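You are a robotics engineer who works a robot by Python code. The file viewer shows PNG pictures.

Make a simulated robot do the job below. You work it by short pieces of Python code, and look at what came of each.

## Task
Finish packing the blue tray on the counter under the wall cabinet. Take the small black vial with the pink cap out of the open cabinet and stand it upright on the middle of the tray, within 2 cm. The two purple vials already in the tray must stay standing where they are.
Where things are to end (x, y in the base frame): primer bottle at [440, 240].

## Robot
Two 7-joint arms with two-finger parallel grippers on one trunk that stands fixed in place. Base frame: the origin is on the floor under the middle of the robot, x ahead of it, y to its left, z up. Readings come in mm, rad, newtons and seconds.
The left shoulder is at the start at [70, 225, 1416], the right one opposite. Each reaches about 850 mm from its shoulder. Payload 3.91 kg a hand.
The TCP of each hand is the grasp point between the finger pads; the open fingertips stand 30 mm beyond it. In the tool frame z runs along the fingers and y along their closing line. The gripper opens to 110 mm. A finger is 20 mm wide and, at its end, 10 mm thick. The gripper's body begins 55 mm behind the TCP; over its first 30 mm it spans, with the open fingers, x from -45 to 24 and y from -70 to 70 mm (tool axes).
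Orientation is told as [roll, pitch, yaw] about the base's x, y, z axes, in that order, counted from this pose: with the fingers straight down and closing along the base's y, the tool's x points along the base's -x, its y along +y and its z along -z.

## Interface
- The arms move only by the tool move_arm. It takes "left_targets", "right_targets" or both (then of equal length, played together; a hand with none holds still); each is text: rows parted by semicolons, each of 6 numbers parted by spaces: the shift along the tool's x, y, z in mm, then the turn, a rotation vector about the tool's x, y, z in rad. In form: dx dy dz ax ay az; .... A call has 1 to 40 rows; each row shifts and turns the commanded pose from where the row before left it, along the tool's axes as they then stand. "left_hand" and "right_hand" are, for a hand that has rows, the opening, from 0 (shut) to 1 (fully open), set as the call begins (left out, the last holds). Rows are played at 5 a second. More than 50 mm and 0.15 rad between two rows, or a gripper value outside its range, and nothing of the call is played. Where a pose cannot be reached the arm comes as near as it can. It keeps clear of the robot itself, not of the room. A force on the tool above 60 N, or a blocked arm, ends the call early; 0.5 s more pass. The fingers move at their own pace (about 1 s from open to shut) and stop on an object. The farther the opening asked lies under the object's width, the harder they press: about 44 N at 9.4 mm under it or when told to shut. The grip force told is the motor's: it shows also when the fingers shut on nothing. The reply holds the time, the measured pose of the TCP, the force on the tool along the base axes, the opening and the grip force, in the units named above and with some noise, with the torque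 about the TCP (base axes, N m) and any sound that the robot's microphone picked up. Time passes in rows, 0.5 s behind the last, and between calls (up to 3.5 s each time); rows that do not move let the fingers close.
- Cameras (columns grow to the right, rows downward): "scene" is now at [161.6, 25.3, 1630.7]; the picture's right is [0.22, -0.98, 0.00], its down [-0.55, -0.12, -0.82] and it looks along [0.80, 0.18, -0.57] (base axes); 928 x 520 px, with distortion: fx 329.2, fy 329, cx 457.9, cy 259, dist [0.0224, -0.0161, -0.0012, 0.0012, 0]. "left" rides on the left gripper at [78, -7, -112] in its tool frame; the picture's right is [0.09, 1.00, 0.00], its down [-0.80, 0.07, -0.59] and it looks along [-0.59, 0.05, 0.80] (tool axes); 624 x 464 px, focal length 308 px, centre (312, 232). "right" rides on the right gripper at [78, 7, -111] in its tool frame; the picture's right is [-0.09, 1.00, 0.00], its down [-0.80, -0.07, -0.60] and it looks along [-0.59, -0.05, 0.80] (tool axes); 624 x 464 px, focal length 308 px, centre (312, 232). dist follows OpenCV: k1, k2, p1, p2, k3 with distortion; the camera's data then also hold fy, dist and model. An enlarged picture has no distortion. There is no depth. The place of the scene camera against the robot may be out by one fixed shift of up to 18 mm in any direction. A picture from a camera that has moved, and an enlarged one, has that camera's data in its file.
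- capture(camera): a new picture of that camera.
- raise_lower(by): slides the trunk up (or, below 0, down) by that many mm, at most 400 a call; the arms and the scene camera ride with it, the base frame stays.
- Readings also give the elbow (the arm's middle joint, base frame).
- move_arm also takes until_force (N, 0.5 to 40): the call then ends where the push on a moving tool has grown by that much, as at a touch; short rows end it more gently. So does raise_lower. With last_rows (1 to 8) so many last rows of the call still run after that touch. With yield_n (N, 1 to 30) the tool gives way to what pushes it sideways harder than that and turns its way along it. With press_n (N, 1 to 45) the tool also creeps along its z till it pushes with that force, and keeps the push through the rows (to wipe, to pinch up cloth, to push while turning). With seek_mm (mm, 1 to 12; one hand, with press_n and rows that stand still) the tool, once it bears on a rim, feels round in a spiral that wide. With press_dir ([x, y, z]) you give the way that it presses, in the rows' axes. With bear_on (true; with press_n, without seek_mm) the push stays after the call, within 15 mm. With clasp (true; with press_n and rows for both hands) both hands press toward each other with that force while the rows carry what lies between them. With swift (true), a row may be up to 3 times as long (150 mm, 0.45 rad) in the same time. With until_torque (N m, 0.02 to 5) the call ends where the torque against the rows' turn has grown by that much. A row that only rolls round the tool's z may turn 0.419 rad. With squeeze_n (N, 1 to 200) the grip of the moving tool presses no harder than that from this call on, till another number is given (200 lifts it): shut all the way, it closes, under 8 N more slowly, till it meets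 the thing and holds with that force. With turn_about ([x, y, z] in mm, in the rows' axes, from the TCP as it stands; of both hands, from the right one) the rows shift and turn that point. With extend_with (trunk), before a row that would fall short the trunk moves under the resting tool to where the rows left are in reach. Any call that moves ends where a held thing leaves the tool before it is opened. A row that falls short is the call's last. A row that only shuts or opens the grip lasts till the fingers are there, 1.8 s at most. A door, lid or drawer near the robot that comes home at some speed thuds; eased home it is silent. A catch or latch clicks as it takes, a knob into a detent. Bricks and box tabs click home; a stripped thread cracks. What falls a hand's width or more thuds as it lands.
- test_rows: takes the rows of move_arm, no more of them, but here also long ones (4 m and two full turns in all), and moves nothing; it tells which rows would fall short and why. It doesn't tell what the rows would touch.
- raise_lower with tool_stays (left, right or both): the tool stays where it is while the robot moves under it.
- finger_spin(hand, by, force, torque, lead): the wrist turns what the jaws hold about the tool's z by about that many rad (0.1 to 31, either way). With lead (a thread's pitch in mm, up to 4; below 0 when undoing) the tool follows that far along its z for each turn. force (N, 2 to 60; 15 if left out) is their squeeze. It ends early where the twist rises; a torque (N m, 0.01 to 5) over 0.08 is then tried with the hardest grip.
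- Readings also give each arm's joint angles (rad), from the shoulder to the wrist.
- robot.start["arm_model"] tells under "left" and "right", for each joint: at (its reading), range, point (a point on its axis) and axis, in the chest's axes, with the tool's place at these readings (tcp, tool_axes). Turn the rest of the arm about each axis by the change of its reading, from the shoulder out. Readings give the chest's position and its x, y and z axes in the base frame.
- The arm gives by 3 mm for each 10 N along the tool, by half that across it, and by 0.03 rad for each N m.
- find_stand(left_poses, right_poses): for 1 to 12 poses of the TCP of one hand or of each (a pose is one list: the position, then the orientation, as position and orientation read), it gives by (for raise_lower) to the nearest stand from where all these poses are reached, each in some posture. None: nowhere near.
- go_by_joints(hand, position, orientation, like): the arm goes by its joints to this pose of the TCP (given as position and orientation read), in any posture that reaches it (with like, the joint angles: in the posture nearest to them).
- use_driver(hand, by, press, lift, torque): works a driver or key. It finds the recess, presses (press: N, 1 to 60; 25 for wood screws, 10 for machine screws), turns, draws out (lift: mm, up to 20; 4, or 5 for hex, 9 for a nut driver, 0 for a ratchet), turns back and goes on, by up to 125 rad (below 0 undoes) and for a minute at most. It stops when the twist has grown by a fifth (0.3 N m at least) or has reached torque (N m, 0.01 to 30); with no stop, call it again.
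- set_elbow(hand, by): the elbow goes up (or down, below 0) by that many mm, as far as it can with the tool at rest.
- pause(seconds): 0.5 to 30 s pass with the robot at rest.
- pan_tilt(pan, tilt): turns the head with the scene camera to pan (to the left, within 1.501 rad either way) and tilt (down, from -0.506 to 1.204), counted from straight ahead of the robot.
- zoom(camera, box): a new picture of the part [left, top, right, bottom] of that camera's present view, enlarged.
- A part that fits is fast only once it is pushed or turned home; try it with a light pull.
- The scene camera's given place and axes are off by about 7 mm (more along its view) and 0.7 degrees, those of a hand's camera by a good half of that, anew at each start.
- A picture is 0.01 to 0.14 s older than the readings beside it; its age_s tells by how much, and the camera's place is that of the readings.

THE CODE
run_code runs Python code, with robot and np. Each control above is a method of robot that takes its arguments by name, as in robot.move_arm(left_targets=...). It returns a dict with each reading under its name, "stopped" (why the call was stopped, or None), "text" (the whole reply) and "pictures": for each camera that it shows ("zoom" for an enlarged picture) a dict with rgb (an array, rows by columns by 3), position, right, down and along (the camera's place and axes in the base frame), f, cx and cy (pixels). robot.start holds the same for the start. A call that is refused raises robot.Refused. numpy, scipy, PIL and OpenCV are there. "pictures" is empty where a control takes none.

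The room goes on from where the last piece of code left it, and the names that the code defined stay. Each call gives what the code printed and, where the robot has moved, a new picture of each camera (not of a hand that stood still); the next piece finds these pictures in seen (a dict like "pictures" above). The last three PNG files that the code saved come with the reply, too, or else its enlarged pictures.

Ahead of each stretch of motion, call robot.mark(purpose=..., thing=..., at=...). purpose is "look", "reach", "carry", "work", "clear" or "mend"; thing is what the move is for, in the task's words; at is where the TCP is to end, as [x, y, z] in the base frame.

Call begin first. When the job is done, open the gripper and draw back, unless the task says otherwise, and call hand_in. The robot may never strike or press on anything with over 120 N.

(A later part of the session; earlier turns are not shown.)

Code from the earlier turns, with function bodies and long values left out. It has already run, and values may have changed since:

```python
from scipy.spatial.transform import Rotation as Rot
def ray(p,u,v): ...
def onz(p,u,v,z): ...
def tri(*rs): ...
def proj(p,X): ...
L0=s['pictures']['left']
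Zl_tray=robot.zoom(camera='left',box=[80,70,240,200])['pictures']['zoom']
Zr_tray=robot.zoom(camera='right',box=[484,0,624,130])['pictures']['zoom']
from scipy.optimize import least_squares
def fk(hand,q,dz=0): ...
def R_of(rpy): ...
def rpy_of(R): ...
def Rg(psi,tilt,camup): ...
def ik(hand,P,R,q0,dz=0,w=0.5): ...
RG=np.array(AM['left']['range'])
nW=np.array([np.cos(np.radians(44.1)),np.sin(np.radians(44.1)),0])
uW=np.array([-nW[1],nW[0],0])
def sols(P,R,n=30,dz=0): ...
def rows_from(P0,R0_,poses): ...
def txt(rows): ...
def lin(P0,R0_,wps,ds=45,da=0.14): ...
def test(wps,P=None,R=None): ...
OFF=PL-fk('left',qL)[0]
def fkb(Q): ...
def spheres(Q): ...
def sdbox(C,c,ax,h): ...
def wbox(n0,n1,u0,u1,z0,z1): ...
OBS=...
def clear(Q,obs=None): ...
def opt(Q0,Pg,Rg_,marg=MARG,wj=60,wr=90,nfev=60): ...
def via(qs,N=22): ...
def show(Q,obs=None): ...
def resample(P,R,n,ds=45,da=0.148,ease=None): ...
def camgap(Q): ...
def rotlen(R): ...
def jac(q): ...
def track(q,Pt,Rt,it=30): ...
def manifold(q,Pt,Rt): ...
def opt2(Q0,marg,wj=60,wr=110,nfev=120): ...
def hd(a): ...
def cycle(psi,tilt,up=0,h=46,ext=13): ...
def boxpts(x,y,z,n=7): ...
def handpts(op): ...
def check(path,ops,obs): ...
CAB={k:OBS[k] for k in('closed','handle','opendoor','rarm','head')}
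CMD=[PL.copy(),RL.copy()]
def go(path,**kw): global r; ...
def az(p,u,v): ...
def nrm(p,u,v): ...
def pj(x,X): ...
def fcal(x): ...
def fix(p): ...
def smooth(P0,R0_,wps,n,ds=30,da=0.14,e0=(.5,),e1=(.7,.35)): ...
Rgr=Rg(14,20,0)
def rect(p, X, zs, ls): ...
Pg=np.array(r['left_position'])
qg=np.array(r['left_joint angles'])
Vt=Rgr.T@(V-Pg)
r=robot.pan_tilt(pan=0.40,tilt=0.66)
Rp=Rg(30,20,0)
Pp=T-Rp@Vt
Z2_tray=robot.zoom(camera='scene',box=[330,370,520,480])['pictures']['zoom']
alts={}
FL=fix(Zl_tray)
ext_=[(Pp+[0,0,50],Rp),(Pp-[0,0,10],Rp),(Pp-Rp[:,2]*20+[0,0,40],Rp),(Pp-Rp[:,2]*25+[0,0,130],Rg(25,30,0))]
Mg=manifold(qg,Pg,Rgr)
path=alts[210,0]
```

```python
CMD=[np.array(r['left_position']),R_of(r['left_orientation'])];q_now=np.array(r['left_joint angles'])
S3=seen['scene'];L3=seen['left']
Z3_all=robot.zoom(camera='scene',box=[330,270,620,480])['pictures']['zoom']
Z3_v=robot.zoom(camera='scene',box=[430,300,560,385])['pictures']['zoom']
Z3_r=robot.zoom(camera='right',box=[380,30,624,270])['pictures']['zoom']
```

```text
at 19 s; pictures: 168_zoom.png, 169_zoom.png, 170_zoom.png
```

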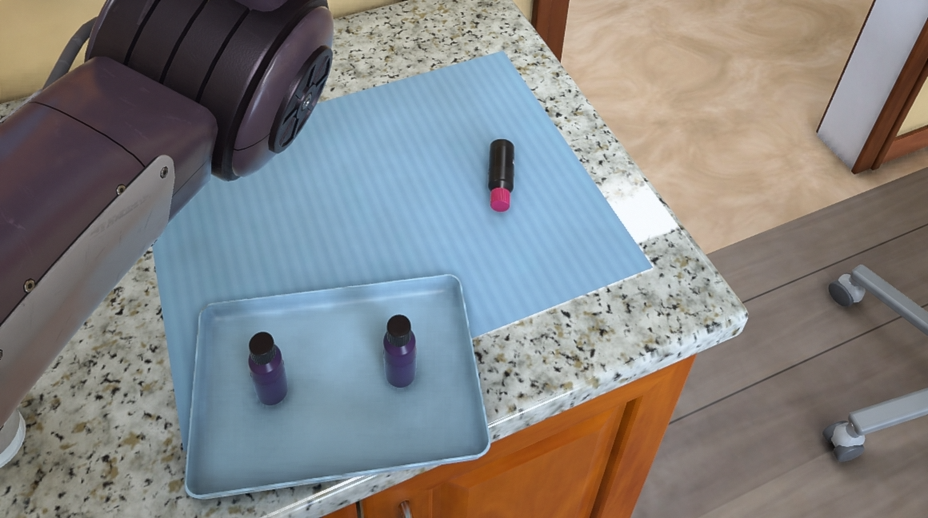

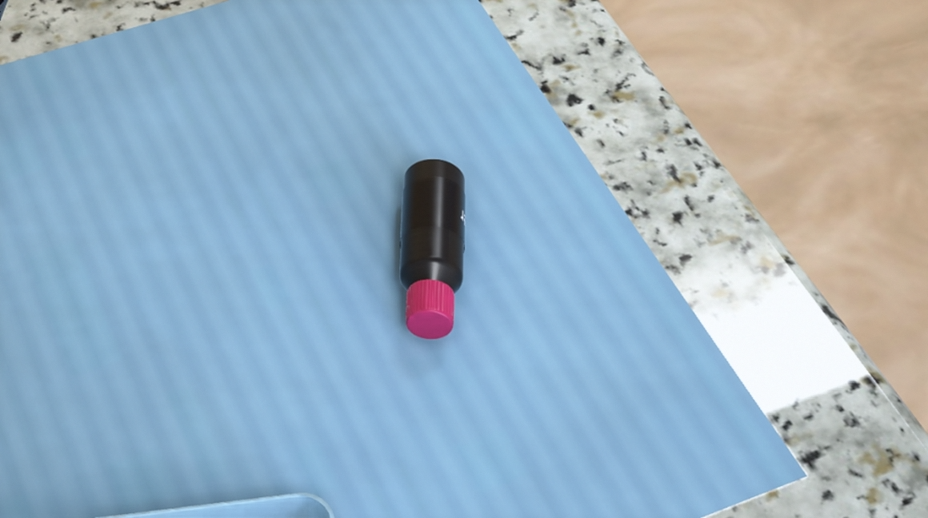

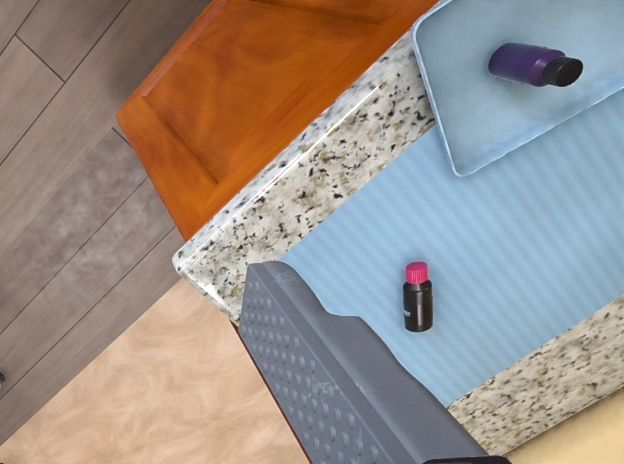

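```python
Z3_r2=robot.zoom(camera='right',box=[505,145,609,222])['pictures']['zoom']
print('cap top',tri(ray(Z3_v,430,324),ray(Z3_r,417,265)))
print('mat corner',tri(ray(Z3_v,806,476),ray(fix(L0),96,214)))
for z in(915,922,929):
    a=onz(Z3_v,430,324,z);b=onz(Z3_v,434.5,178,z);print(z,a,b,np.linalg.norm(a-b),np.degrees(np.arctan2(*(b-a)[[1,0]])))
print('purple now',onz(Z3_all,399,324,995),onz(Z3_all,261,342,995),'before',onz(Z2_tray,575,150,995),onz(Z2_tray,311,184,995))
```

```text
cap top (array([644.7, 165.7, 945.6]), [3.6, 3.6])
mat corner (array([665.4,  10.6, 899.1]), [1.7, 1.7])
915 [662.334 169.79  915.   ] [737.523 193.027 915.   ] 78.69753685763143 17.173990838864103
922 [657.327 168.516 922.   ] [731.773 191.524 922.   ] 77.92055130332484 17.173990838864103
929 [652.32  167.243 929.   ] [726.024 190.021 929.   ] 77.14356574901801 17.173990838864114
purple now [465.345 194.157 995.   ] [409.083 288.976 995.   ] before [464.236 193.604 995.   ] [408.234 288.383 995.   ]
at 19 s; pictures: 171_zoom.png
```

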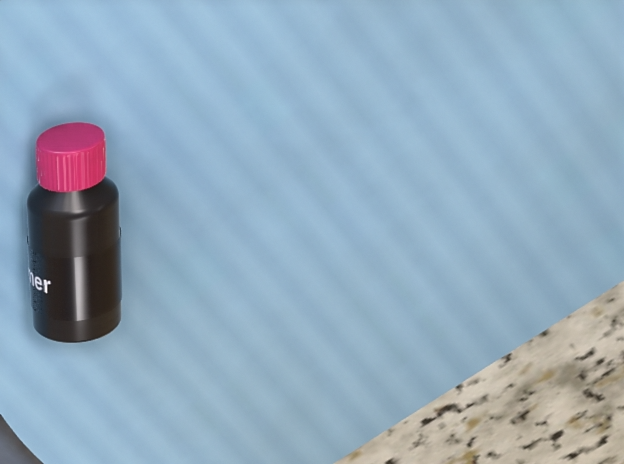

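```python
print('cap',tri(ray(Z3_v,430,324),ray(Z3_r2,71,138)),'bottom',tri(ray(Z3_v,434.5,178),ray(Z3_r2,77,323)))
def recov(gam,sgn,C=np.array([697,181,924.]),yaw=17):
    R1=Rg(yaw,gam,0);G1=C-R1[:,2]*23.3;R2=Rg(30,90-gam,1);P2=np.array([440,240,913+36.])-R2[:,2]*23.3
    L=[(np.array([605,155,1520.]),Rg(11,24,0)),(np.array([590,150,1350.]),Rg(13,33,0)),(np.array([605,153,1150.]),Rg(16,gam-6,0)),(G1-R1[:,2]*75,R1),(G1,R1),(G1+[-10,0,50],R1)]
    for a in(.25,.5,.75,1):
        Rr=Rg(yaw+(30-yaw)*a,gam+(90-2*gam)*a,0)@Rot.from_rotvec([0,0,sgn*np.pi*a]).as_matrix()
        L.append(((G1+[-20,0,110])*(1-a)+(P2+[0,0,105])*a,Rr))
    return L+[(P2-[0,0,10],R2),(P2-R2[:,2]*30+[0,0,30],R2),(P2-R2[:,2]*45+[0,0,110],R2)]
for gam in(45,50,55):
  for sgn in(1,-1):
    L=recov(gam,sgn);print(gam,sgn,test(L,*CMD)['text'][:160])
    q=q_now.copy();prev=tuple(CMD)
    for i,w_ in enumerate(L):
        for p_,r_ in lin(*prev,[w_],ds=20,da=0.1): q,e=track(q,p_,r_)
        prev=w_
        if gam==50 or i in(4,10): print('   ',i+1,w_[0].round(),q.round(2),round(e,3),camgap(q[None]).round(),fkb(q[None])[2][0,3].round())
```

```text
cap (array([646.1, 166.1, 944.8]), [4.3, 4.3]) bottom (array([717.8, 188.2, 946.5]), [4.9, 4.9])
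45 1 every row is in reach
    5 [681. 176. 940.] [ 0.71  0.36 -1.09  1.03 -0.03 -0.87  1.35] 0.0 [155.] [ 263.  313. 1204.]
    11 [426. 232. 955.] [ 1.13  0.74 -1.99  1.89 -0.95 -1.3  -0.  ] 0.0 [98.] [ 277.  414. 1310.]
45 -1 left hand would fall short: row 13 (row 13: the arm would meet the robot's body; short by 32.0 mm and 0.0 rad; another posture of the arm reaches the last pose;
    5 [681. 176. 940.] [ 0.71  0.36 -1.09  1.03 -0.03 -0.87  1.35] 0.0 [155.] [ 263.  313. 1204.]
    11 [426. 232. 955.] [-0.4  -0.09 -0.29  1.9   0.85 -0.62  3.  ] 0.0 [185.] [ -30.  191. 1134.]
50 1 every row is in reach
    1 [ 605.  155. 1520.] [ 1.04  0.12 -0.29  1.9  -0.35 -1.83  0.72] 0.0 [83.] [ 337.  254. 1281.]
    2 [ 590.  150. 1350.] [ 0.67  0.28 -0.42  2.04 -0.32 -1.74  0.92] 0.0 [99.] [ 265.  299. 1200.]
    3 [ 605.  153. 1150.] [ 0.5   0.46 -0.64  1.83 -0.23 -1.46  1.17] 0.0 [125.] [ 216.  346. 1183.]
    4 [637. 163. 999.] [ 0.54  0.42 -0.83  1.4  -0.13 -1.14  1.22] 0.0 [141.] [ 225.  333. 1183.]
    5 [683. 177. 942.] [ 0.65  0.3  -0.89  1.01 -0.09 -0.9   1.2 ] 0.0 [150.] [ 257.  299. 1192.]
    6 [673. 177. 992.] [ 0.62  0.37 -0.81  1.23 -0.16 -1.05  1.2 ] 0.0 [145.] [ 246.  319. 1191.]
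    7 [ 603.  190. 1056.] [ 0.59  0.61 -0.85  1.66 -0.54 -1.26  0.92] 0.0 [124.] [ 223.  385. 1213.]
    8 [ 544.  204. 1060.] [ 0.66  0.77 -1.01  1.86 -0.82 -1.32  0.62] 0.0 [110.] [ 217.  421. 1242.]
    9 [ 484.  217. 1065.] [ 0.61  0.81 -1.    2.01 -1.22 -1.45  0.31] 0.0 [90.] [ 204.  429. 1242.]
    10 [ 425.  231. 1069.] [ 0.23  0.73 -0.68  2.15 -1.47 -1.7  -0.37] 0.0 [71.] [ 138.  415. 1194.]
    11 [425. 231. 954.] [ 1.16  0.6  -2.08  1.82 -1.22 -1.36  0.37] 0.0 [99.] [ 302.  380. 1305.]
    12 [ 405.  220. 1013.] [ 0.53  0.79 -1.21  2.03 -1.41 -1.67 -0.04] 0.0 [71.] [ 189.  425. 1227.]
    13 [ 395.  214. 1103.] [ 0.08  0.76 -0.6   2.35 -1.08 -1.78 -0.77] 0.0 [81.] [ 104.  422. 1192.]
50 -1 left hand would fall short: row 13 (row 13: the arm would meet the robot's body; short by 26.0 mm and 0.0 rad; another posture of the arm reaches the last pose;
    1 [ 605.  155. 1520.] [ 1.04  0.12 -0.29  1.9  -0.35 -1.83  0.72] 0.0 [83.] [ 337.  254. 1281.]
    2 [ 590.  150. 1350.] [ 0.67  0.28 -0.42  2.04 -0.32 -1.74  0.92] 0.0 [99.] [ 265.  299. 1200.]
    3 [ 605.  153. 1150.] [ 0.5   0.46 -0.64  1.83 -0.23 -1.46  1.17] 0.0 [125.] [ 216.  346. 1183.]
    4 [637. 163. 999.] [ 0.54  0.42 -0.83  1.4  -0.13 -1.14  1.22] 0.0 [141.] [ 225.  333. 1183.]
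    5 [683. 177. 942.] [ 0.65  0.3  -0.89  1.01 -0.09 -0.9   1.2 ] 0.0 [150.] [ 257.  299. 1192.]
    6 [673. 177. 992.] [ 0.62  0.37 -0.81  1.23 -0.16 -1.05  1.2 ] 0.0 [145.] [ 246.  319. 1191.]
    7 [ 603.  190. 1056.] [ 0.36  0.45 -0.68  1.68  0.23 -1.29  1.61] 0.0 [150.] [ 183.  343. 1164.]
    8 [ 544.  204. 1060.] [ 0.29  0.55 -0.85  1.86  0.82 -1.32  2.06] 0.0 [164.] [ 157.  368. 1167.]
    9 [ 484.  217. 1065.] [ 0.56  0.73 -1.4   1.97  1.47 -1.44  2.7 ] 0.0 [174.] [ 199.  410. 1218.]
    10 [ 425.  231. 1069.] [ 1.93 -0.4  -2.57  2.04  1.17 -2.01  3.  ] 2.289 [153.] [ 330.   97. 1497.]
    11 [425. 231. 954.] [ 1.84 -0.4  -2.57  1.95  1.33 -2.01  3.  ] 2.011 [153.] [ 336.   97. 1472.]
    12 [ 405.  220. 1013.] [ 1.94 -0.4  -2.57  2.02  1.25 -2.01  3.  ] 2.111 [153.] [ 329.   97. 1499.]
    13 [ 395.  214. 1103.] [ 2.06 -0.4  -2.57  2.15  1.17 -2.01  3.  ] 2.249 [153.] [ 317.   97. 1530.]
55 1 left hand would fall short: row 12 (row 12: the arm would meet the robot's body; short by 26.0 mm and 0.0 rad; another posture of the arm reaches the last pose;
    5 [684. 177. 943.] [ 0.63  0.23 -0.72  0.97 -0.13 -0.95  1.06] 0.0 [144.] [ 255.  281. 1186.]
    11 [423. 230. 952.] [ 1.03  0.56 -1.98  1.74 -1.44 -1.51  0.54] 0.0 [88.] [ 292.  369. 1274.]
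55 -1 left hand would fall short: row 11, 13 (row 11: the arm would meet the robot's body; short by 18.0 mm and 0.0 rad; another posture of the arm reaches the last p
    5 [684. 177. 943.] [ 0.63  0.23 -0.72  0.97 -0.13 -0.95  1.06] 0.0 [144.] [ 255.  281. 1186.]
    11 [423. 230. 952.] [-0.49 -0.21 -0.21  1.86  0.7  -0.31  3.  ] 0.0 [180.] [ -50.  157. 1149.]
at 19 s; pictures: scene, left
```

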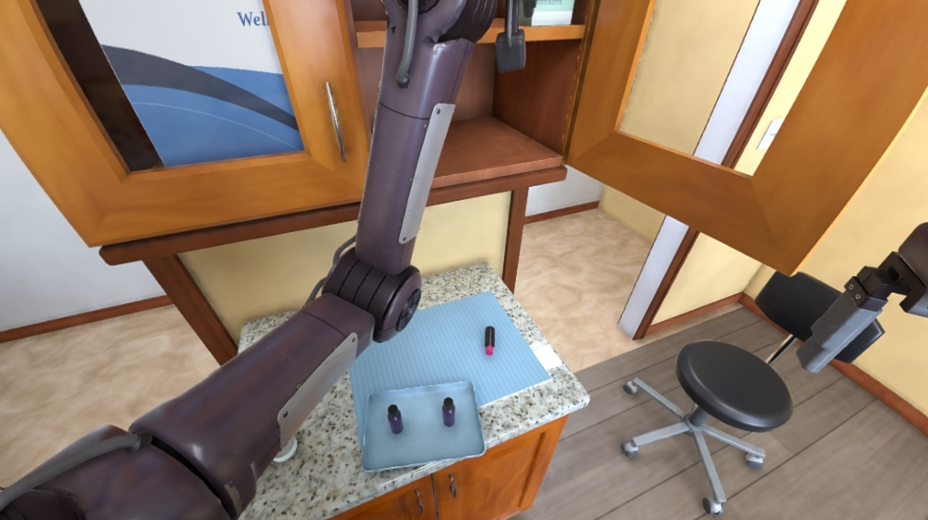

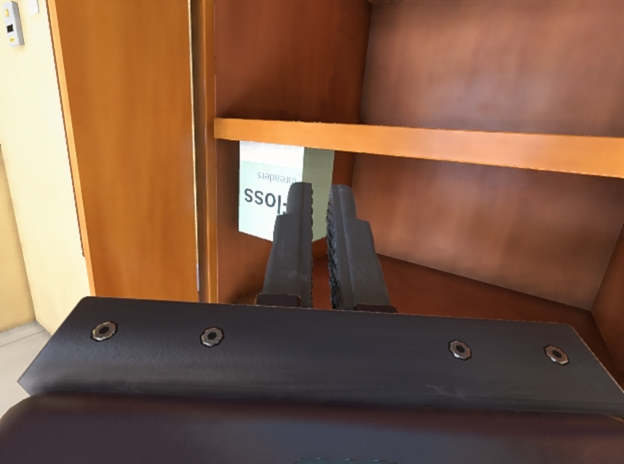

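```python
def go(path,**kw):
    global r
    r=robot.move_arm(left_targets=txt(rows_from(CMD[0],CMD[1],path)),**kw)
    if r['stopped'] is None: CMD[0],CMD[1]=np.array(path[-1][0],float),path[-1][1]
    else: CMD[0],CMD[1]=np.array(r['left_position']),R_of(r['left_orientation'])
    print('stopped',r['stopped']);print('\n'.join(l for l in r['text'].split('\n') if not l.startswith(('right_','chest','trunk','head'))));print('cmd',CMD[0],rpy_of(CMD[1]))
    return r
gam=46;R1=Rg(17,gam,0);C=np.array([695,181,926.]);G1=C-R1[:,2]*23.5
wps=[(np.array([606,155,1520.]),Rg(11,23,0)),(np.array([590,150,1350.]),Rg(13,31,0)),(np.array([600,152,1150.]),Rg(16,gam-4,0)),(G1-hd(17)*45+[0,0,80],R1)]
path=smooth(*CMD,wps,19,e0=(.3,.6,.85),e1=(.8,.55,.3))
print(min(check(path,[56]*40,CAB)),max(np.linalg.norm(x[:3]) for x in rows_from(*CMD,path)))
t=test(path+recov(gam,1)[4:],*CMD);print(t['text'])
if test(path+[(G1,R1)],*CMD)['text'].startswith('every'):
    robot.mark(purpose='mend',thing='small black vial with the pink cap',at=[float(x) for x in G1])
    go(path,left_hand=0.5)
```

```text
(38, 'shelf') 37.61494500244272
every row is in reach
stopped None
clock: 23.1
left_position: [637.0, 164.2, 1023.5]
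left_orientation: [0.001, -0.77, 0.29]
left_ft_force: [1.5, 0.1, 0.6]
left_moment: [0.05, 0.01, 0.0]
left_gripper_width: 54.8
left_gripper_force: 0.0
left_joint angles: [0.574, 0.492, -0.902, 1.487, -0.091, -1.154, 1.265]
left_elbow: [228.5, 353.1, 1195.1]
left joints allow a turn about the tool's z of: [6.109, -2.618]
cmd [ 636.355  163.07  1022.904] [ 0.    -0.768  0.297]
at 23 s; pictures: scene, left
```

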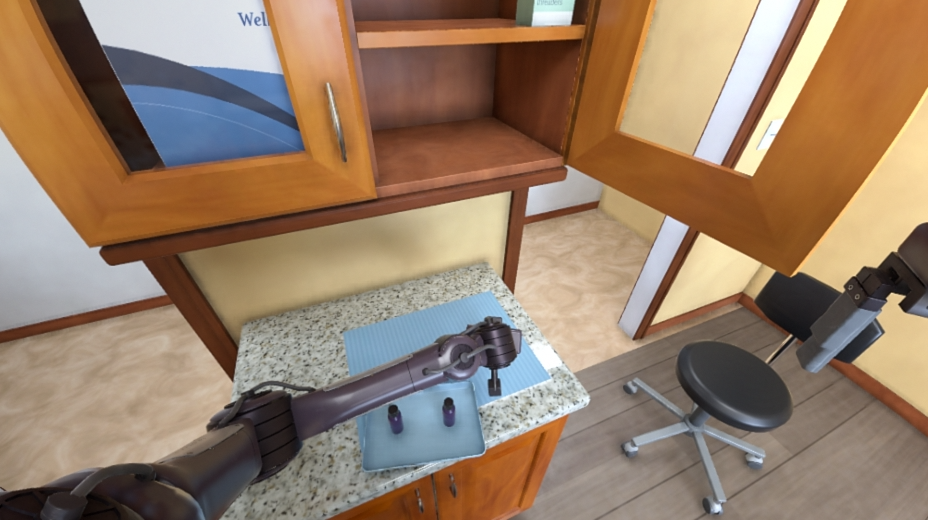

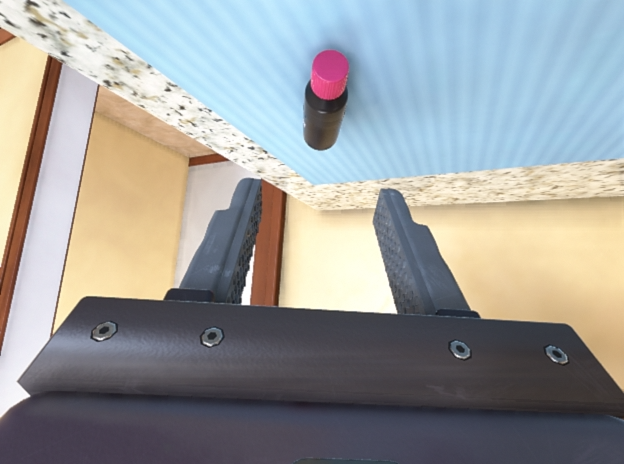

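```python
L4=seen['left'];Pm=np.array(r['left_position']);Rm=R_of(r['left_orientation']);q_now=np.array(r['left_joint angles'])
Z4=robot.zoom(camera='left',box=[250,42,406,158])['pictures']['zoom']
Z4r=robot.zoom(camera='right',box=[440,80,624,250])['pictures']['zoom']
```

```text
at 23 s; pictures: 183_zoom.png, 184_zoom.png
```

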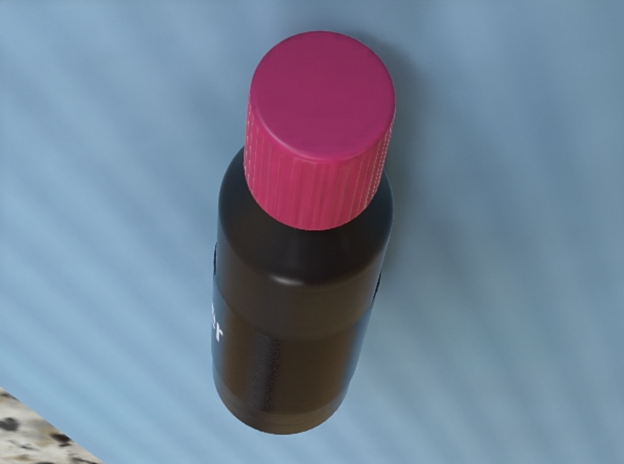

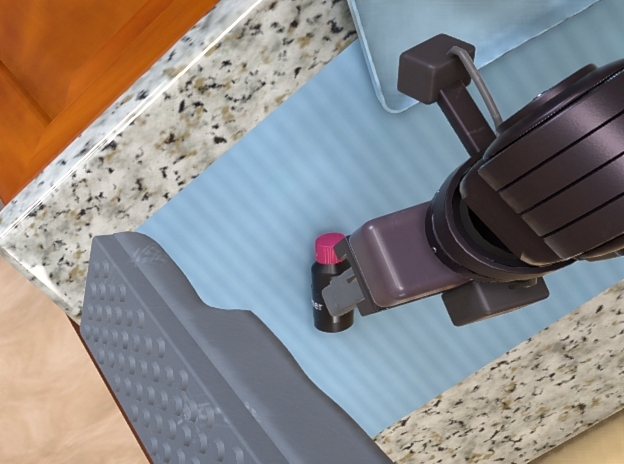

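```python
F4=fix(Z4)
def vres(x,F,circ,sil):
    B=x[:3];a=-np.array([np.cos(x[3]),np.sin(x[3]),0]);e=[]
    for uv,s_,rr in circ:
        o,d=ray(F,*uv);c=B+a*s_;X=o+d*((c-o)@a)/(d@a);e.append(np.linalg.norm(X-c)-rr)
    for uv in sil:
        o,d=ray(F,*uv);n=np.cross(d,a);e.append(abs((o-B)@n)/np.linalg.norm(n)-13.2)
    return np.array(e)
circ=[((323,31),78,9.6),((250,95),77.5,9.8),((395,100),77.5,9.8),((322,160),78,9.6),((314,230),62,9.8),((282,434),1,13),((230,412),1,13),((335,410),1,13)]
sil=[(218,215),(393,222),(212,365),(350,382)]
o=least_squares(vres,[732,191,924,0.3],args=(F4,circ,sil));print(o.x,np.degrees(o.x[3]),o.fun);VB=o.x
print(tri(ray(F4,322,97),ray(Z3_v,430,324)),tri(ray(F4,322,97),ray(Z3_r2,71,138)))
```

```text
[729.126 193.838 928.636   0.305] 17.498479515313694 [-0.231 -0.135 -0.166  0.047 -0.436 -0.043  0.133  0.03   0.095  0.152
  0.18   0.26 ]
(array([646.7, 166.4, 936.3]), [0.6, 0.6]) (array([655. , 173. , 932.2]), [4.0, 4.0])
at 23 s; pictures: none, as the robot has not moved
```

```python
yaw=np.degrees(VB[3]);R1=Rg(yaw,gam,0);C=VB[:3]-hd(yaw)*36;G1=C-R1[:,2]*22.7
path=smooth(*CMD,[(G1+[0,0,38]-hd(yaw)*10,R1),(G1+[0,0,9],R1)],7)
robot.mark(purpose='mend',thing='small black vial with the pink cap',at=[float(x) for x in G1])
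go(path)
Z5=robot.zoom(camera='left',box=[230,130,420,270])['pictures']['zoom']
```

```text
stopped None
clock: 24.8
left_position: [679.3, 178.5, 953.6]
left_orientation: [0.003, -0.769, 0.298]
left_ft_force: [-0.3, -0.9, 0.7]
left_moment: [0.02, 0.01, 0.01]
left_gripper_width: 54.8
left_gripper_force: 0.0
left_joint angles: [0.663, 0.368, -0.997, 1.096, -0.024, -0.915, 1.26]
left_elbow: [255.0, 316.9, 1200.6]
left joints allow a turn about the tool's z of: [5.934, -2.443]
cmd [679.752 178.272 953.965] [-0.    -0.768  0.305]
at 25 s; pictures: scene, left, 186_zoom.png
```

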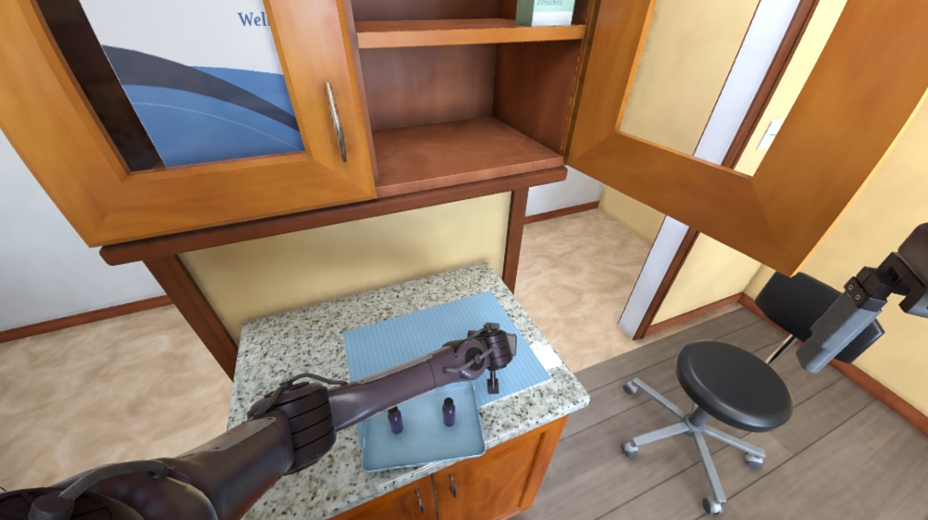

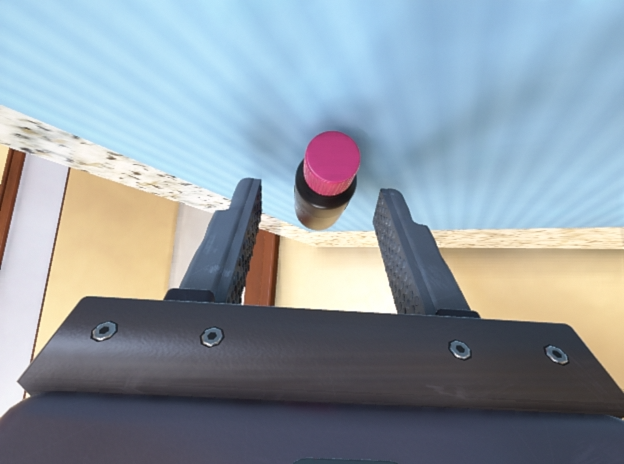

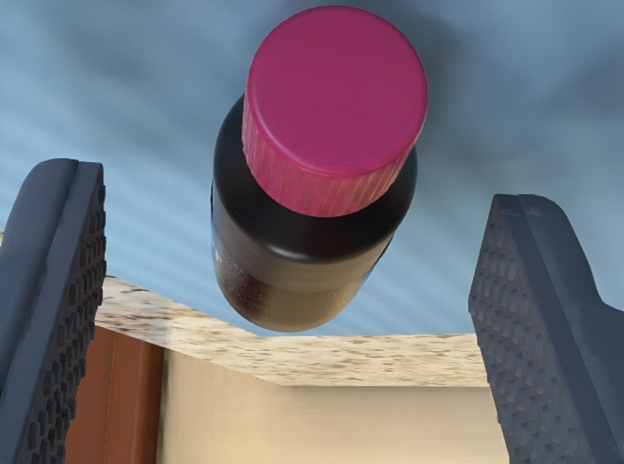

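```python
F5=fix(Z5);Pm=np.array(r['left_position']);Rm=R_of(r['left_orientation']);q_now=np.array(r['left_joint angles'])
circ5=[((336,6),78,9.6),((246,88),77.5,9.8),((428,95),77.5,9.8),((336,178),78,9.6),((324,217),62,9.8),((291,332),1,13),((235,310),1,13),((345,307),1,13)]
sil5=[(213,185),(213,250),(405,213),(360,288)]
o=least_squares(vres,VB,args=(F5,circ5,sil5));print(o.x,np.degrees(o.x[3]),o.fun);VB5=o.x
print(tri(ray(F4,322,97),ray(F5,337,92)))
print('tip corner',Pm+Rm@[10,0,30], 'cam in tool',Rm.T@(F5['position']-Pm))
R2=Rg(30,90-gam,1);P2=np.array([440,240,917+36.])-R2[:,2]*22.7
for dz in(0,100):
    M=manifold(np.array([0.3,0.7,-1,1.9,0.5,-1.3,-2.]),P2+[0,0,dz],R2);print(dz)
    for q,g,p in list(zip(M,camgap(M),fkb(M)[2]))[::5]: print('  ',q.round(2),round(g),p[3].round(),p[4].round())
```

```text
[728.396 192.823 930.482   0.31 ] 17.757488947544044 [-0.159 -0.157 -0.021  0.168 -0.474 -0.106  0.068  0.169  0.081  0.256
 -0.132  0.294]
(array([652. , 168.7, 931.6]), [0.5, 0.5])
tip corner [692.347 182.602 925.088] cam in tool [  77.204  -12.165 -103.849]
0
   [ 1.54  0.25 -2.55  1.89 -1.2  -0.96  0.83] 135 [ 363.  287. 1391.] [ 325.  121. 1162.]
   [ 1.38  0.49 -2.29  1.88 -1.26 -1.14  0.58] 118 [ 334.  353. 1352.] [ 337.  137. 1165.]
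   [ 1.2   0.67 -2.04  1.89 -1.2  -1.28  0.28] 103 [ 295.  397. 1319.] [ 342.  160. 1166.]
   [ 1.07  0.8  -1.88  1.93 -0.96 -1.36 -0.07] 94 [ 262.  425. 1302.] [ 335.  186. 1165.]
   [ 0.99  0.88 -1.83  1.96 -0.64 -1.39 -0.42] 95 [ 239.  443. 1298.] [ 321.  206. 1160.]
   [ 0.93  0.92 -1.84  1.98 -0.28 -1.4  -0.76] 104 [ 224.  452. 1295.] [ 303.  220. 1149.]
   [ 0.88  0.94 -1.85  1.99  0.09 -1.4  -1.1 ] 117 [ 214.  456. 1289.] [ 284.  226. 1135.]
   [ 0.81  0.93 -1.85  1.97  0.45 -1.4  -1.43] 131 [ 207.  453. 1278.] [ 265.  224. 1118.]
   [ 0.7   0.9  -1.8   1.95  0.8  -1.38 -1.77] 146 [ 197.  446. 1258.] [ 250.  214. 1101.]
   [ 0.54  0.84 -1.66  1.91  1.08 -1.33 -2.11] 160 [ 179.  435. 1232.] [ 239.  196. 1087.]
   [ 0.32  0.77 -1.41  1.89  1.24 -1.24 -2.42] 171 [ 145.  419. 1200.] [ 233.  175. 1081.]
   [ 0.08  0.65 -1.1   1.88  1.26 -1.1  -2.66] 179 [  98.  393. 1169.] [ 232.  155. 1083.]
   [-0.14  0.47 -0.8   1.89  1.19 -0.94 -2.88] 183 [  45.  348. 1143.] [ 233.  139. 1090.]
100
   [ 0.16  0.7  -0.55  2.17 -1.41 -1.64 -0.52] 80 [ 124.  410. 1185.] [ 327.  218. 1245.]
   [ 0.22  0.86 -0.7   2.21 -1.02 -1.58 -0.73] 91 [ 130.  442. 1218.] [ 313.  224. 1242.]
   [ 0.28  0.97 -0.86  2.24 -0.63 -1.55 -0.97] 103 [ 134.  463. 1244.] [ 297.  229. 1234.]
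   [ 0.38  1.04 -1.05  2.25 -0.26 -1.53 -1.21] 115 [ 141.  475. 1265.] [ 283.  230. 1223.]
   [ 0.52  1.08 -1.28  2.26  0.1  -1.53 -1.43] 125 [ 154.  479. 1281.] [ 271.  228. 1211.]
   [ 0.68  1.07 -1.52  2.25  0.44 -1.54 -1.65] 134 [ 172.  478. 1292.] [ 262.  223. 1199.]
   [ 0.85  1.03 -1.76  2.23  0.78 -1.56 -1.86] 143 [ 195.  472. 1300.] [ 254.  216. 1187.]
   [ 1.    0.95 -1.99  2.2   1.13 -1.59 -2.07] 149 [ 225.  458. 1308.] [ 250.  206. 1175.]
at 25 s; pictures: none, as the robot has not moved
```

```python
P_=CMD[0].copy()
robot.mark(purpose='mend',thing='small black vial with the pink cap',at=[float(x) for x in P_+[0,0,-6]])
go([(P_+[0,-0.3,-3.5],R1),(P_+[0,-0.5,-6],R1)])
if r['stopped'] is None and np.linalg.norm(r['left_ft_force'])<4:
    go([(CMD[0],R1)],left_hand=0.0,squeeze_n=38)
Z6=robot.zoom(camera='left',box=[230,130,420,270])['pictures']['zoom']
```

```text
stopped None
clock: 25.4
left_position: [677.9, 176.2, 948.0]
left_orientation: [0.003, -0.769, 0.3]
left_ft_force: [0.4, 0.1, -1.1]
left_moment: [0.02, -0.02, 0.01]
left_gripper_width: 54.8
left_gripper_force: 0.2
left_joint angles: [0.661, 0.36, -1.004, 1.077, -0.014, -0.904, 1.258]
left_elbow: [254.8, 316.8, 1196.4]
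left joints allow a turn about the tool's z of: [5.934, -2.443]
cmd [679.752 177.772 947.965] [ 0.    -0.768  0.305]
stopped None
clock: 27.1
left_position: [678.1, 176.0, 948.1]
left_orientation: [0.005, -0.764, 0.299]
left_ft_force: [0.7, 0.2, 0.1]
left_mean force: [-0.01, -0.2, 0.04]
left_moment: [0.01, -0.02, -0.01]
left_gripper_width: 25.0
left_gripper_force: 34.7
left_joint angles: [0.663, 0.356, -1.0, 1.073, -0.017, -0.909, 1.257]
left_elbow: [256.3, 313.2, 1198.7]
left joints allow a turn about the tool's z of: [5.934, -2.443]
cmd [679.752 177.772 947.965] [ 0.    -0.768  0.305]
at 27 s; pictures: scene, left, 190_zoom.png
```

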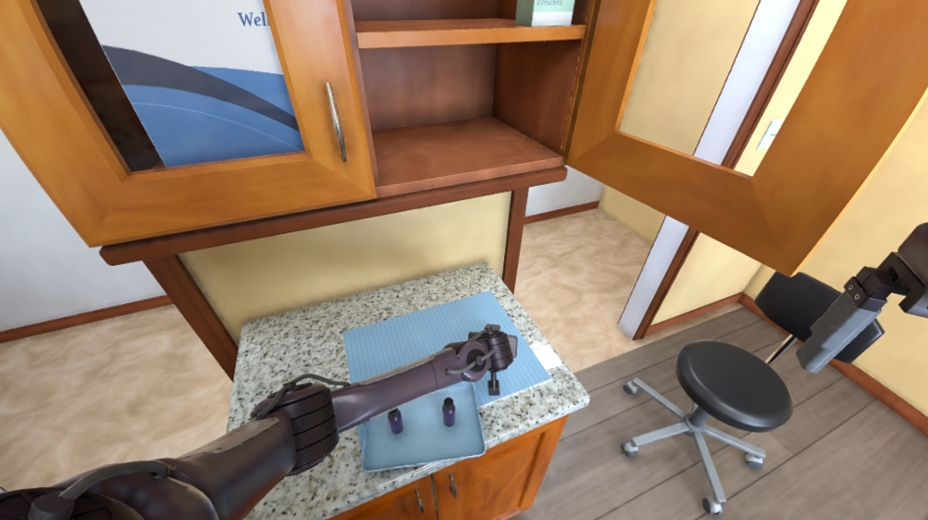

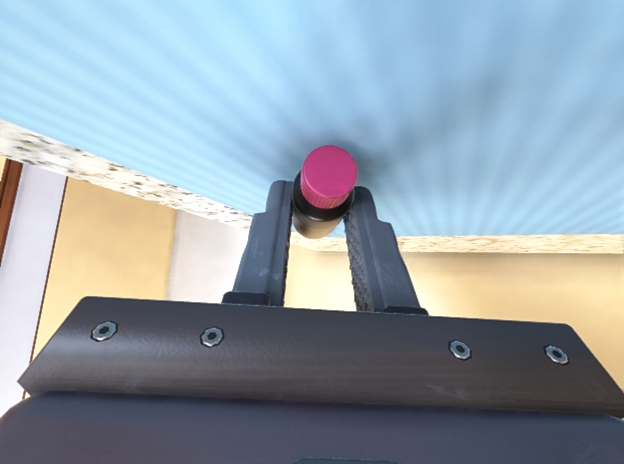

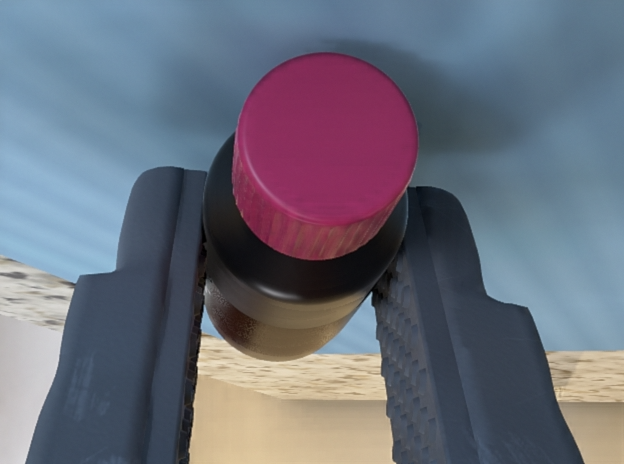

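```python
F6=fix(Z6);Pm=np.array(r['left_position']);Rm=R_of(r['left_orientation']);q_now=np.array(r['left_joint angles'])
circ6=[((327,53),78,9.6),((235,135),77.5,9.8),((418,142),77.5,9.8),((326,225),78,9.6),((314,260),62,9.8),((281,362),1,13),((225,340),1,13),((335,337),1,13)]
sil6=[(203,225),(203,285),(397,257),(350,320)]
o=least_squares(vres,VB,args=(F6,circ6,sil6));print(o.x,np.degrees(o.x[3]),o.fun);VB6=o.x
Vt=Rm.T@(VB6[:3]-Pm);At=Rm.T@-hd(np.degrees(VB6[3]));print('bottom in tool',Vt,'axis',At,np.degrees(np.arctan2(-At[2],At[0])))
Vt[1]=0
R2=Rg(30,44,1);print(R2@At);P2=np.array([440,240,920.])-R2@Vt;print(P2)
CMD[0]=Pm.copy()
LOW={'counter':wbox(409,960,-505,270,0,918),'pR':(np.array([466,196,958.]),np.eye(3),np.array([14,14,42.])),'pL':(np.array([412,289,958.]),np.eye(3),np.array([14,14,42.])),
     'tray':(np.array([440,240,926.]),np.c_[hd(30),hd(120),[0,0,1]],np.array([82,120,11.])),'bottom':CAB['bottom'],'rarm':CAB['rarm']}
def Rroll(a,yw): return Rg(yw,gam+(44-gam)*a,0)@Rot.from_rotvec([0,0,np.pi*a]).as_matrix()
cars={}
for nm,pts_ in {'A':[([-3,0,28],0,17.5),([-15,3,52],.3,17.5),([-30,8,66],.6,18),([-55,18,80],.88,19),([-130,40,98],1,24)],
               'B':[([-3,0,28],0,17.5),([-12,3,48],.3,17.5),([-22,8,58],.6,17),([-40,14,70],.9,16),([-100,32,92],1,17)],
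               'C':[([-3,0,28],0,17.5),([-22,5,55],.3,18),([-50,15,72],.6,20),([-90,28,88],.88,22),([-160,45,100],1,26)]}.items():
    wps=[(Pm+d,Rroll(a,yw)) for d,a,yw in pts_]+[(P2+[0,0,88],R2)]
    pa=smooth(*CMD,wps,40,ds=20,da=0.14,e0=(.3,.6,.85),e1=(.8,.55,.3));cars[nm]=pa
    ex=[(P2-[0,0,8],R2),(P2-hd(30)*15+[0,0,40],R2),(P2-hd(30)*30+[0,0,120],R2)]
    q=q_now.copy();QQ=[]
    for p_,r_ in pa+lin(*pa[-1],ex[:1],ds=20): q,e=track(q,p_,r_);QQ.append(q)
    QQ=np.array(QQ);rw=rows_from(*CMD,pa)
    print(nm,QQ[39].round(2),QQ[-1].round(2),'gap',camgap(QQ).min().round(),'marg',np.minimum(QQ-RG[:,0],RG[:,1]-QQ).min(0).round(2),max(np.linalg.norm(x[:3]) for x in rw),max(np.linalg.norm(x[3:]) for x in rw))
    print('  ',check(pa[::3]+ex[:1],[26]*40,LOW),'arm',clear(QQ,LOW)[2][:,8:].min().round(),test(pa,*CMD)['text'][:100],test(pa[1::2]+ex,*CMD)['text'][:150])
```

```text
[729.68  190.259 929.107   0.303] 17.33801107781736 [-0.191  0.016 -0.084  0.09  -0.399 -0.23  -0.021  0.108  0.113  0.257
  0.243  0.238]
bottom in tool [-25.485  -1.821  50.712] axis [ 0.722 -0.    -0.692] 43.774363581133265
[0.003 0.002 1.   ]
[423.739 230.612 973.56 ]
A [ 1.72  0.39 -2.39  2.15 -1.47 -0.88  0.91] [ 1.5   0.3  -2.49  1.88 -1.23 -1.01  0.78] gap 110.0 marg [1.25 0.71 0.07 0.37 0.   0.85 1.74] 16.75267690367437 0.11726935927194543
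   [(6, 'tray'), (28, 'pR'), (27, 'pR'), (23, 'pR'), (45, 'pR'), (53, 'counter'), (56, 'counter'), (49, 'pR'), (52, 'pR'), (58, 'pR'), (55, 'pR'), (46, 'pR'), (31, 'pR'), (34, 'pR'), (0, 'tray')] arm 53.0 every row is in reach every row is in reach
B [ 1.72  0.39 -2.39  2.15 -1.47 -0.88  0.91] [ 1.5   0.3  -2.49  1.88 -1.23 -1.01  0.78] gap 110.0 marg [1.25 0.71 0.07 0.37 0.   0.85 1.74] 17.617572929978365 0.12332349518890862
   [(6, 'tray'), (27, 'pR'), (26, 'pR'), (25, 'pR'), (42, 'counter'), (47, 'counter'), (49, 'counter'), (50, 'pR'), (60, 'pR'), (61, 'pR'), (54, 'pR'), (49, 'pR'), (32, 'pR'), (34, 'pR'), (0, 'tray')] arm 53.0 every row is in reach every row is in reach
C [ 1.72  0.39 -2.39  2.15 -1.47 -0.88  0.91] [ 1.5   0.3  -2.49  1.88 -1.23 -1.01  0.78] gap 107.0 marg [1.25 0.71 0.07 0.37 0.   0.81 1.74] 15.612436328811384 0.10928749919968593
   [(6, 'tray'), (30, 'pR'), (26, 'pR'), (19, 'pR'), (34, 'pR'), (52, 'pR'), (46, 'pR'), (39, 'pR'), (33, 'pR'), (46, 'pR'), (52, 'pR'), (41, 'pR'), (30, 'pR'), (34, 'pR'), (0, 'tray')] arm 53.0 every row is in reach every row is in reach
at 27 s; pictures: scene
```

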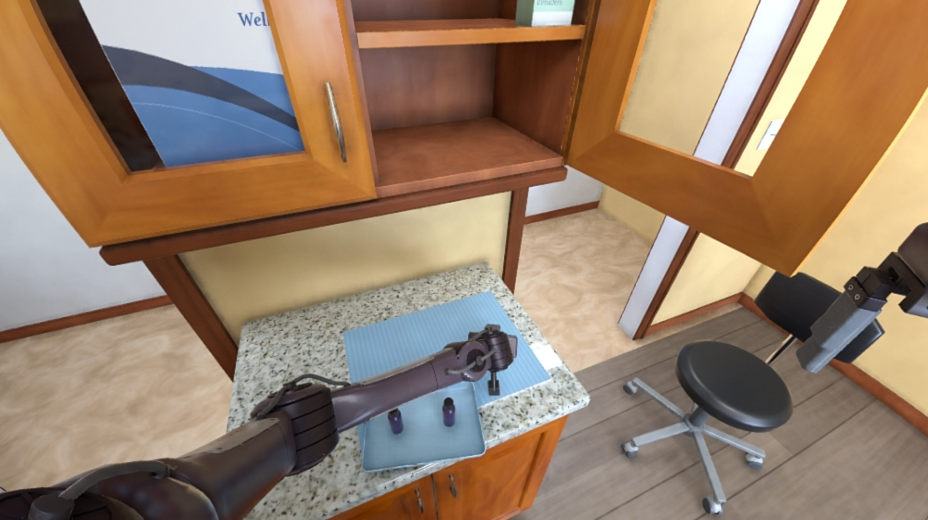

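```python
OBS_old=dict(OBS)
OBS={k:OBS_old[k] for k in('closed','openpart','torso','rarm')};OBS['counter']=wbox(409,960,-505,270,0,930);OBS['pur']=(np.array([440,242,960.]),np.c_[hd(30),hd(120),[0,0,1]],np.array([16,70,40.]))
mg=np.array([40,40,15,40,28,22.])
Pl=Pm+[-3,0,42];ql,_=track(q_now,Pl,R1)
M=manifold(np.array([0.3,0.7,-1,1.9,0.5,-1.3,-2.]),P2+[0,0,88],R2)
for q5 in(-0.6,-0.2,0.3,0.7):
  for wj in(60,150):
    qe=M[np.argmin(abs(M[:,4]-q5))]
    Q_,c=opt2(via([ql,qe],26),mg,wj=wj,wr=110)
    P,R,_,_=fkb(Q_);P=P+OFF
    P=np.vstack([Pm,P]);R=np.concatenate([R1[None],R])
    w=np.ones(36);w[:3]=(.3,.6,.85);w[-3:]=(.8,.55,.3)
    pa,T_=resample(P,R,36,ds=20,da=0.14,ease=w);pa[-1]=(P2+[0,0,88],R2);cars[q5,wj]=pa
    q=q_now.copy();QQ=[]
    for p_,r_ in pa+lin(*pa[-1],ex[:1],ds=20): q,e=track(q,p_,r_);QQ.append(q)
    QQ=np.array(QQ);rw=rows_from(*CMD,pa)
    print(q5,wj,round(rotlen(R),2),QQ[35].round(2),QQ[-1].round(2),'gap',camgap(QQ).min().round(),'marg',np.minimum(QQ-RG[:,0],RG[:,1]-QQ).min(0).round(2),round(max(np.linalg.norm(x[3:]) for x in rw),3))
    print('  ',min(check(pa[3:],[26]*40,LOW)),test(pa+ex,*CMD)['text'][:150])
```

```text
-0.6 60 2.99 [ 0.18  0.7  -0.59  2.15 -1.47 -1.65 -0.44] [ 1.12  0.73 -1.95  1.9  -1.09 -1.33  0.11] gap 76.0 marg [1.34 0.76 0.61 0.37 0.   0.36 1.74] 0.098
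   (16, 'pR') every row is in reach
-0.6 150 2.99 [ 0.18  0.7  -0.59  2.15 -1.47 -1.65 -0.44] [ 1.12  0.73 -1.95  1.9  -1.09 -1.33  0.11] gap 76.0 marg [1.34 0.76 0.61 0.37 0.   0.36 1.74] 0.098
   (15, 'pR') every row is in reach
-0.2 60 2.99 [ 0.18  0.7  -0.59  2.15 -1.47 -1.65 -0.44] [ 1.12  0.73 -1.95  1.9  -1.09 -1.33  0.11] gap 75.0 marg [1.34 0.76 0.61 0.37 0.   0.36 1.74] 0.098
   (16, 'pR') every row is in reach
-0.2 150 3.0 [ 0.18  0.7  -0.59  2.15 -1.47 -1.65 -0.44] [ 1.12  0.73 -1.95  1.9  -1.09 -1.33  0.11] gap 76.0 marg [1.34 0.76 0.61 0.37 0.   0.36 1.74] 0.099
   (14, 'pR') every row is in reach
0.3 60 3.0 [ 0.19  0.7  -0.6   2.15 -1.46 -1.64 -0.44] [ 1.12  0.73 -1.95  1.9  -1.09 -1.33  0.11] gap 75.0 marg [1.34 0.76 0.61 0.37 0.   0.36 1.74] 0.099
   (16, 'pR') every row is in reach
0.3 150 3.01 [ 0.19  0.71 -0.61  2.15 -1.43 -1.64 -0.45] [ 1.12  0.73 -1.95  1.9  -1.09 -1.33  0.11] gap 77.0 marg [1.34 0.76 0.61 0.36 0.   0.37 1.74] 0.099
   (13, 'pR') every row is in reach
0.7 60 3.01 [ 0.2   0.74 -0.63  2.16 -1.39 -1.63 -0.47] [ 1.12  0.73 -1.95  1.9  -1.09 -1.33  0.11] gap 77.0 marg [1.35 0.76 0.61 0.36 0.   0.38 1.74] 0.099
   (16, 'pR') every row is in reach
0.7 150 3.02 [ 0.22  0.77 -0.66  2.16 -1.32 -1.61 -0.51] [ 1.11  0.74 -1.94  1.9  -1.07 -1.34  0.08] gap 79.0 marg [1.37 0.76 0.62 0.35 0.06 0.39 1.74] 0.099
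   (11, 'pR') every row is in reach
at 27 s; pictures: scene
```

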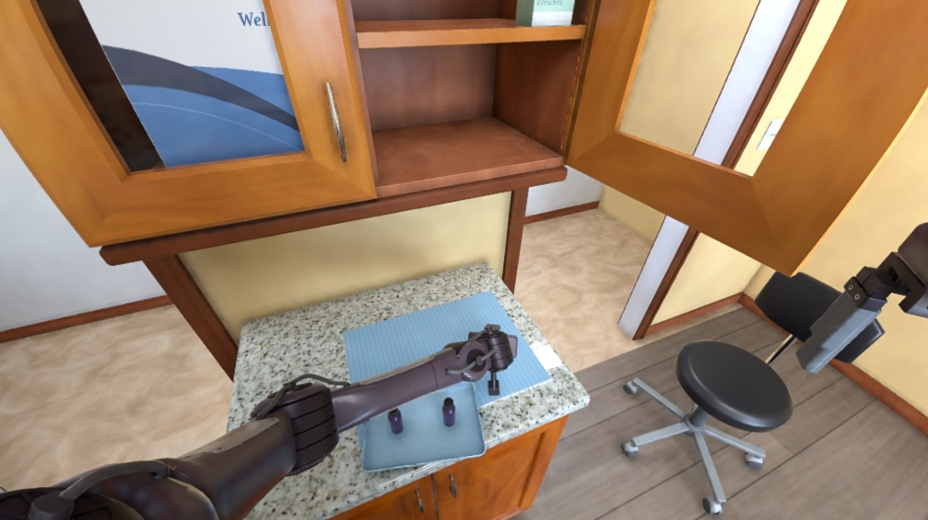

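```python
def carry(yb,tb,zb,pw,n=38):
    a=np.linspace(0,1,60);Ph=P2+[0,0,88];Pl=Pm+[-3,0,30]
    b=np.sin(np.pi*a);sxy=a**pw
    P=Pl+(Ph-Pl)*np.c_[sxy,sxy,1-(1-a)**3];P[:,2]+=zb*b
    R=np.array([Rg(17.5+12.5*x+yb*y,46-2*x+tb*y,0)@Rot.from_rotvec([0,0,np.pi*x]).as_matrix() for x,y in zip(a,b)])
    P=np.vstack([Pm,P]);R=np.concatenate([R1[None],R])
    w=np.ones(n);w[:3]=(.3,.6,.85);w[-3:]=(.8,.55,.3)
    return resample(P,R,n,ds=20,da=0.14,ease=w)[0],rotlen(R)
out=[]
for yb in(0,-20,-40):
  for tb in(0,-15,-30):
    for pw in(1,2):
        pa,rl=carry(yb,tb,15,pw);q=q_now.copy();QQ=[]
        for p_,r_ in pa+lin(*pa[-1],ex[:1],ds=20): q,e=track(q,p_,r_);QQ.append(q)
        QQ=np.array(QQ)
        print(yb,tb,pw,round(rl,2),QQ[37].round(2),QQ[-1].round(2),'gap',camgap(QQ).min().round(),'marg',np.minimum(QQ-RG[:,0],RG[:,1]-QQ).min().round(2),min(check(pa[3::2],[26]*40,LOW)),clear(QQ,LOW)[2][:,8:].min().round())
```

```text
0 0 1 2.99 [ 0.18  0.7  -0.59  2.15 -1.47 -1.65 -0.44] [ 1.12  0.73 -1.95  1.9  -1.09 -1.33  0.11] gap 76.0 marg 0.0 (19, 'pR') 52.0
0 0 2 2.99 [ 0.18  0.7  -0.59  2.15 -1.47 -1.65 -0.44] [ 1.12  0.73 -1.95  1.9  -1.09 -1.33  0.11] gap 77.0 marg 0.0 (33, 'pR') 52.0
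0 -15 1 3.08 [ 0.33  0.97 -0.91  2.22 -0.7  -1.54 -0.88] [ 0.99  0.87 -1.85  1.95 -0.64 -1.39 -0.41] gap 82.0 marg 0.29 (4, 'pR') 52.0
0 -15 2 3.08 [ 0.25  0.84 -0.73  2.18 -1.14 -1.58 -0.61] [ 1.06  0.79 -1.89  1.92 -0.95 -1.36 -0.07] gap 81.0 marg 0.29 (27, 'pR') 52.0
0 -30 1 3.27 [ 0.6   1.08 -1.39  2.24  0.16 -1.53 -1.43] [ 0.89  0.93 -1.88  1.98  0.12 -1.4  -1.1 ] gap 73.0 marg 0.09 (-10, 'pR') 53.0
0 -30 2 3.27 [ 0.44  1.05 -1.14  2.24 -0.25 -1.53 -1.17] [ 0.94  0.91 -1.86  1.98 -0.28 -1.4  -0.74] gap 79.0 marg 0.27 (8, 'pR') 53.0
-20 0 1 3.05 [ 0.19  0.71 -0.6   2.15 -1.45 -1.64 -0.44] [ 1.12  0.73 -1.95  1.9  -1.09 -1.33  0.11] gap 78.0 marg 0.0 (10, 'pR') 52.0
-20 0 2 3.05 [ 0.19  0.71 -0.6   2.15 -1.45 -1.64 -0.44] [ 1.12  0.73 -1.95  1.9  -1.09 -1.33  0.11] gap 78.0 marg 0.0 (30, 'pR') 52.0
-20 -15 1 3.15 [ 0.52  1.07 -1.27  2.24 -0.04 -1.53 -1.31] [ 0.92  0.93 -1.87  1.98 -0.08 -1.4  -0.92] gap 108.0 marg 0.27 (-1, 'pR') 52.0
-20 -15 2 3.15 [ 0.3   0.93 -0.85  2.21 -0.83 -1.55 -0.8 ] [ 1.01  0.85 -1.86  1.95 -0.73 -1.38 -0.31] gap 91.0 marg 0.3 (21, 'pR') 53.0
-20 -30 1 3.34 [ 1.03  0.92 -2.05  2.18  1.19 -1.59 -2.09] [ 0.53  0.83 -1.66  1.9   1.11 -1.32 -2.13] gap 113.0 marg 0.0 (-7, 'pR') 53.0
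-20 -30 2 3.34 [ 0.66  1.07 -1.49  2.24  0.3  -1.53 -1.52] [ 0.86  0.93 -1.88  1.98  0.27 -1.4  -1.25] gap 109.0 marg 0.1 (1, 'pR') 53.0
-40 0 1 3.25 [ 0.27  0.89 -0.79  2.2  -0.99 -1.57 -0.7 ] [ 1.03  0.82 -1.87  1.93 -0.84 -1.37 -0.19] gap 87.0 marg 0.29 (10, 'pR') 52.0
-40 0 2 3.25 [ 0.19  0.71 -0.61  2.15 -1.44 -1.64 -0.45] [ 1.12  0.73 -1.95  1.9  -1.09 -1.33  0.11] gap 78.0 marg 0.0 (28, 'pR') 53.0
-40 -15 1 3.36 [ 0.66  1.07 -1.49  2.24  0.31 -1.53 -1.53] [ 0.86  0.93 -1.88  1.98  0.28 -1.4  -1.25] gap 123.0 marg 0.27 (2, 'pR') 53.0
-40 -15 2 3.36 [ 0.41  1.03 -1.07  2.24 -0.36 -1.53 -1.1 ] [ 0.96  0.9  -1.85  1.97 -0.38 -1.4  -0.65] gap 100.0 marg 0.28 (18, 'pR') 53.0
-40 -30 1 3.56 [ 1.07  0.89 -2.1   2.17  1.29 -1.61 -2.14] [ 0.48  0.82 -1.6   1.89  1.16 -1.3  -2.21] gap 146.0 marg 0.12 (-11, 'pR') 53.0
-40 -30 2 3.56 [ 0.77  1.06 -1.65  2.23  0.54 -1.54 -1.68] [ 0.8   0.92 -1.87  1.96  0.54 -1.39 -1.49] gap 133.0 marg 0.28 (6, 'pR') 53.0
at 27 s; pictures: none, as the robot has not moved
```

```python
pa,rl=carry(-25,-19,42,2,n=38);q=q_now.copy();QQ=[]
for p_,r_ in pa+lin(*pa[-1],ex[:1],ds=20): q,e=track(q,p_,r_);QQ.append(q)
QQ=np.array(QQ);ck=check(pa,[26]*40,LOW);rw=rows_from(*CMD,pa)
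vc=[round(min(sdbox(np.array([p_+r_@(Vt+At*s_) for s_ in(13,40,65)]),*b).min() for b in LOW.values())-14) for p_,r_ in pa]
print(QQ[37].round(2),QQ[-1].round(2),ck,vc,max(np.linalg.norm(x[:3]) for x in rw),max(np.linalg.norm(x[3:]) for x in rw))
tt=test(pa+[ex[0],ex[2]],*CMD)['text'];print(tt)
if tt.startswith('every') and min(ck[3:])[0]>=22 and min(vc[3:])>=5:
    robot.mark(purpose='carry',thing='small black vial with the pink cap',at=[float(x) for x in P2])
    go(pa)
```

```text
[ 0.4   1.03 -1.05  2.24 -0.4  -1.53 -1.07] [ 0.96  0.9  -1.85  1.97 -0.41 -1.4  -0.62] [(5, 'tray'), (14, 'tray'), (26, 'tray'), (33, 'pR'), (25, 'pR'), (25, 'pR'), (27, 'pR'), (28, 'pR'), (27, 'pR'), (25, 'pR'), (28, 'pR'), (33, 'pR'), (40, 'pR'), (51, 'pR'), (63, 'pR'), (67, 'pR'), (65, 'pR'), (64, 'pR'), (64, 'pR'), (65, 'pR'), (66, 'pR'), (64, 'pR'), (59, 'pR'), (54, 'pR'), (51, 'pR'), (51, 'pR'), (52, 'pR'), (56, 'pR'), (62, 'pR'), (66, 'pR'), (59, 'pR'), (54, 'pR'), (51, 'pR'), (47, 'pR'), (42, 'pR'), (38, 'pR'), (35, 'pR'), (34, 'pR')] [1, 10, 22, 33, 42, 50, 59, 67, 75, 83, 91, 99, 107, 114, 121, 128, 132, 136, 139, 141, 142, 142, 138, 132, 127, 122, 112, 98, 84, 68, 54, 40, 29, 23, 22, 22, 23, 25] 14.456669571019 0.10119393267698647
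every row is in reach
stopped None
clock: 35.2
left_position: [423.9, 231.6, 1062.8]
left_orientation: [0.001, 0.805, -2.615]
left_ft_force: [0.6, -0.2, -0.3]
left_moment: [-0.02, 0.01, 0.0]
left_gripper_width: 25.0
left_gripper_force: 34.8
left_joint angles: [0.393, 1.033, -1.04, 2.238, -0.417, -1.525, -1.059]
left_elbow: [143.0, 472.5, 1261.3]
left joints allow a turn about the tool's z of: [2.618, -5.236]
cmd [ 423.739  230.612 1061.56 ] [ 0.     0.803 -2.618]
at 35 s; pictures: scene, left
```

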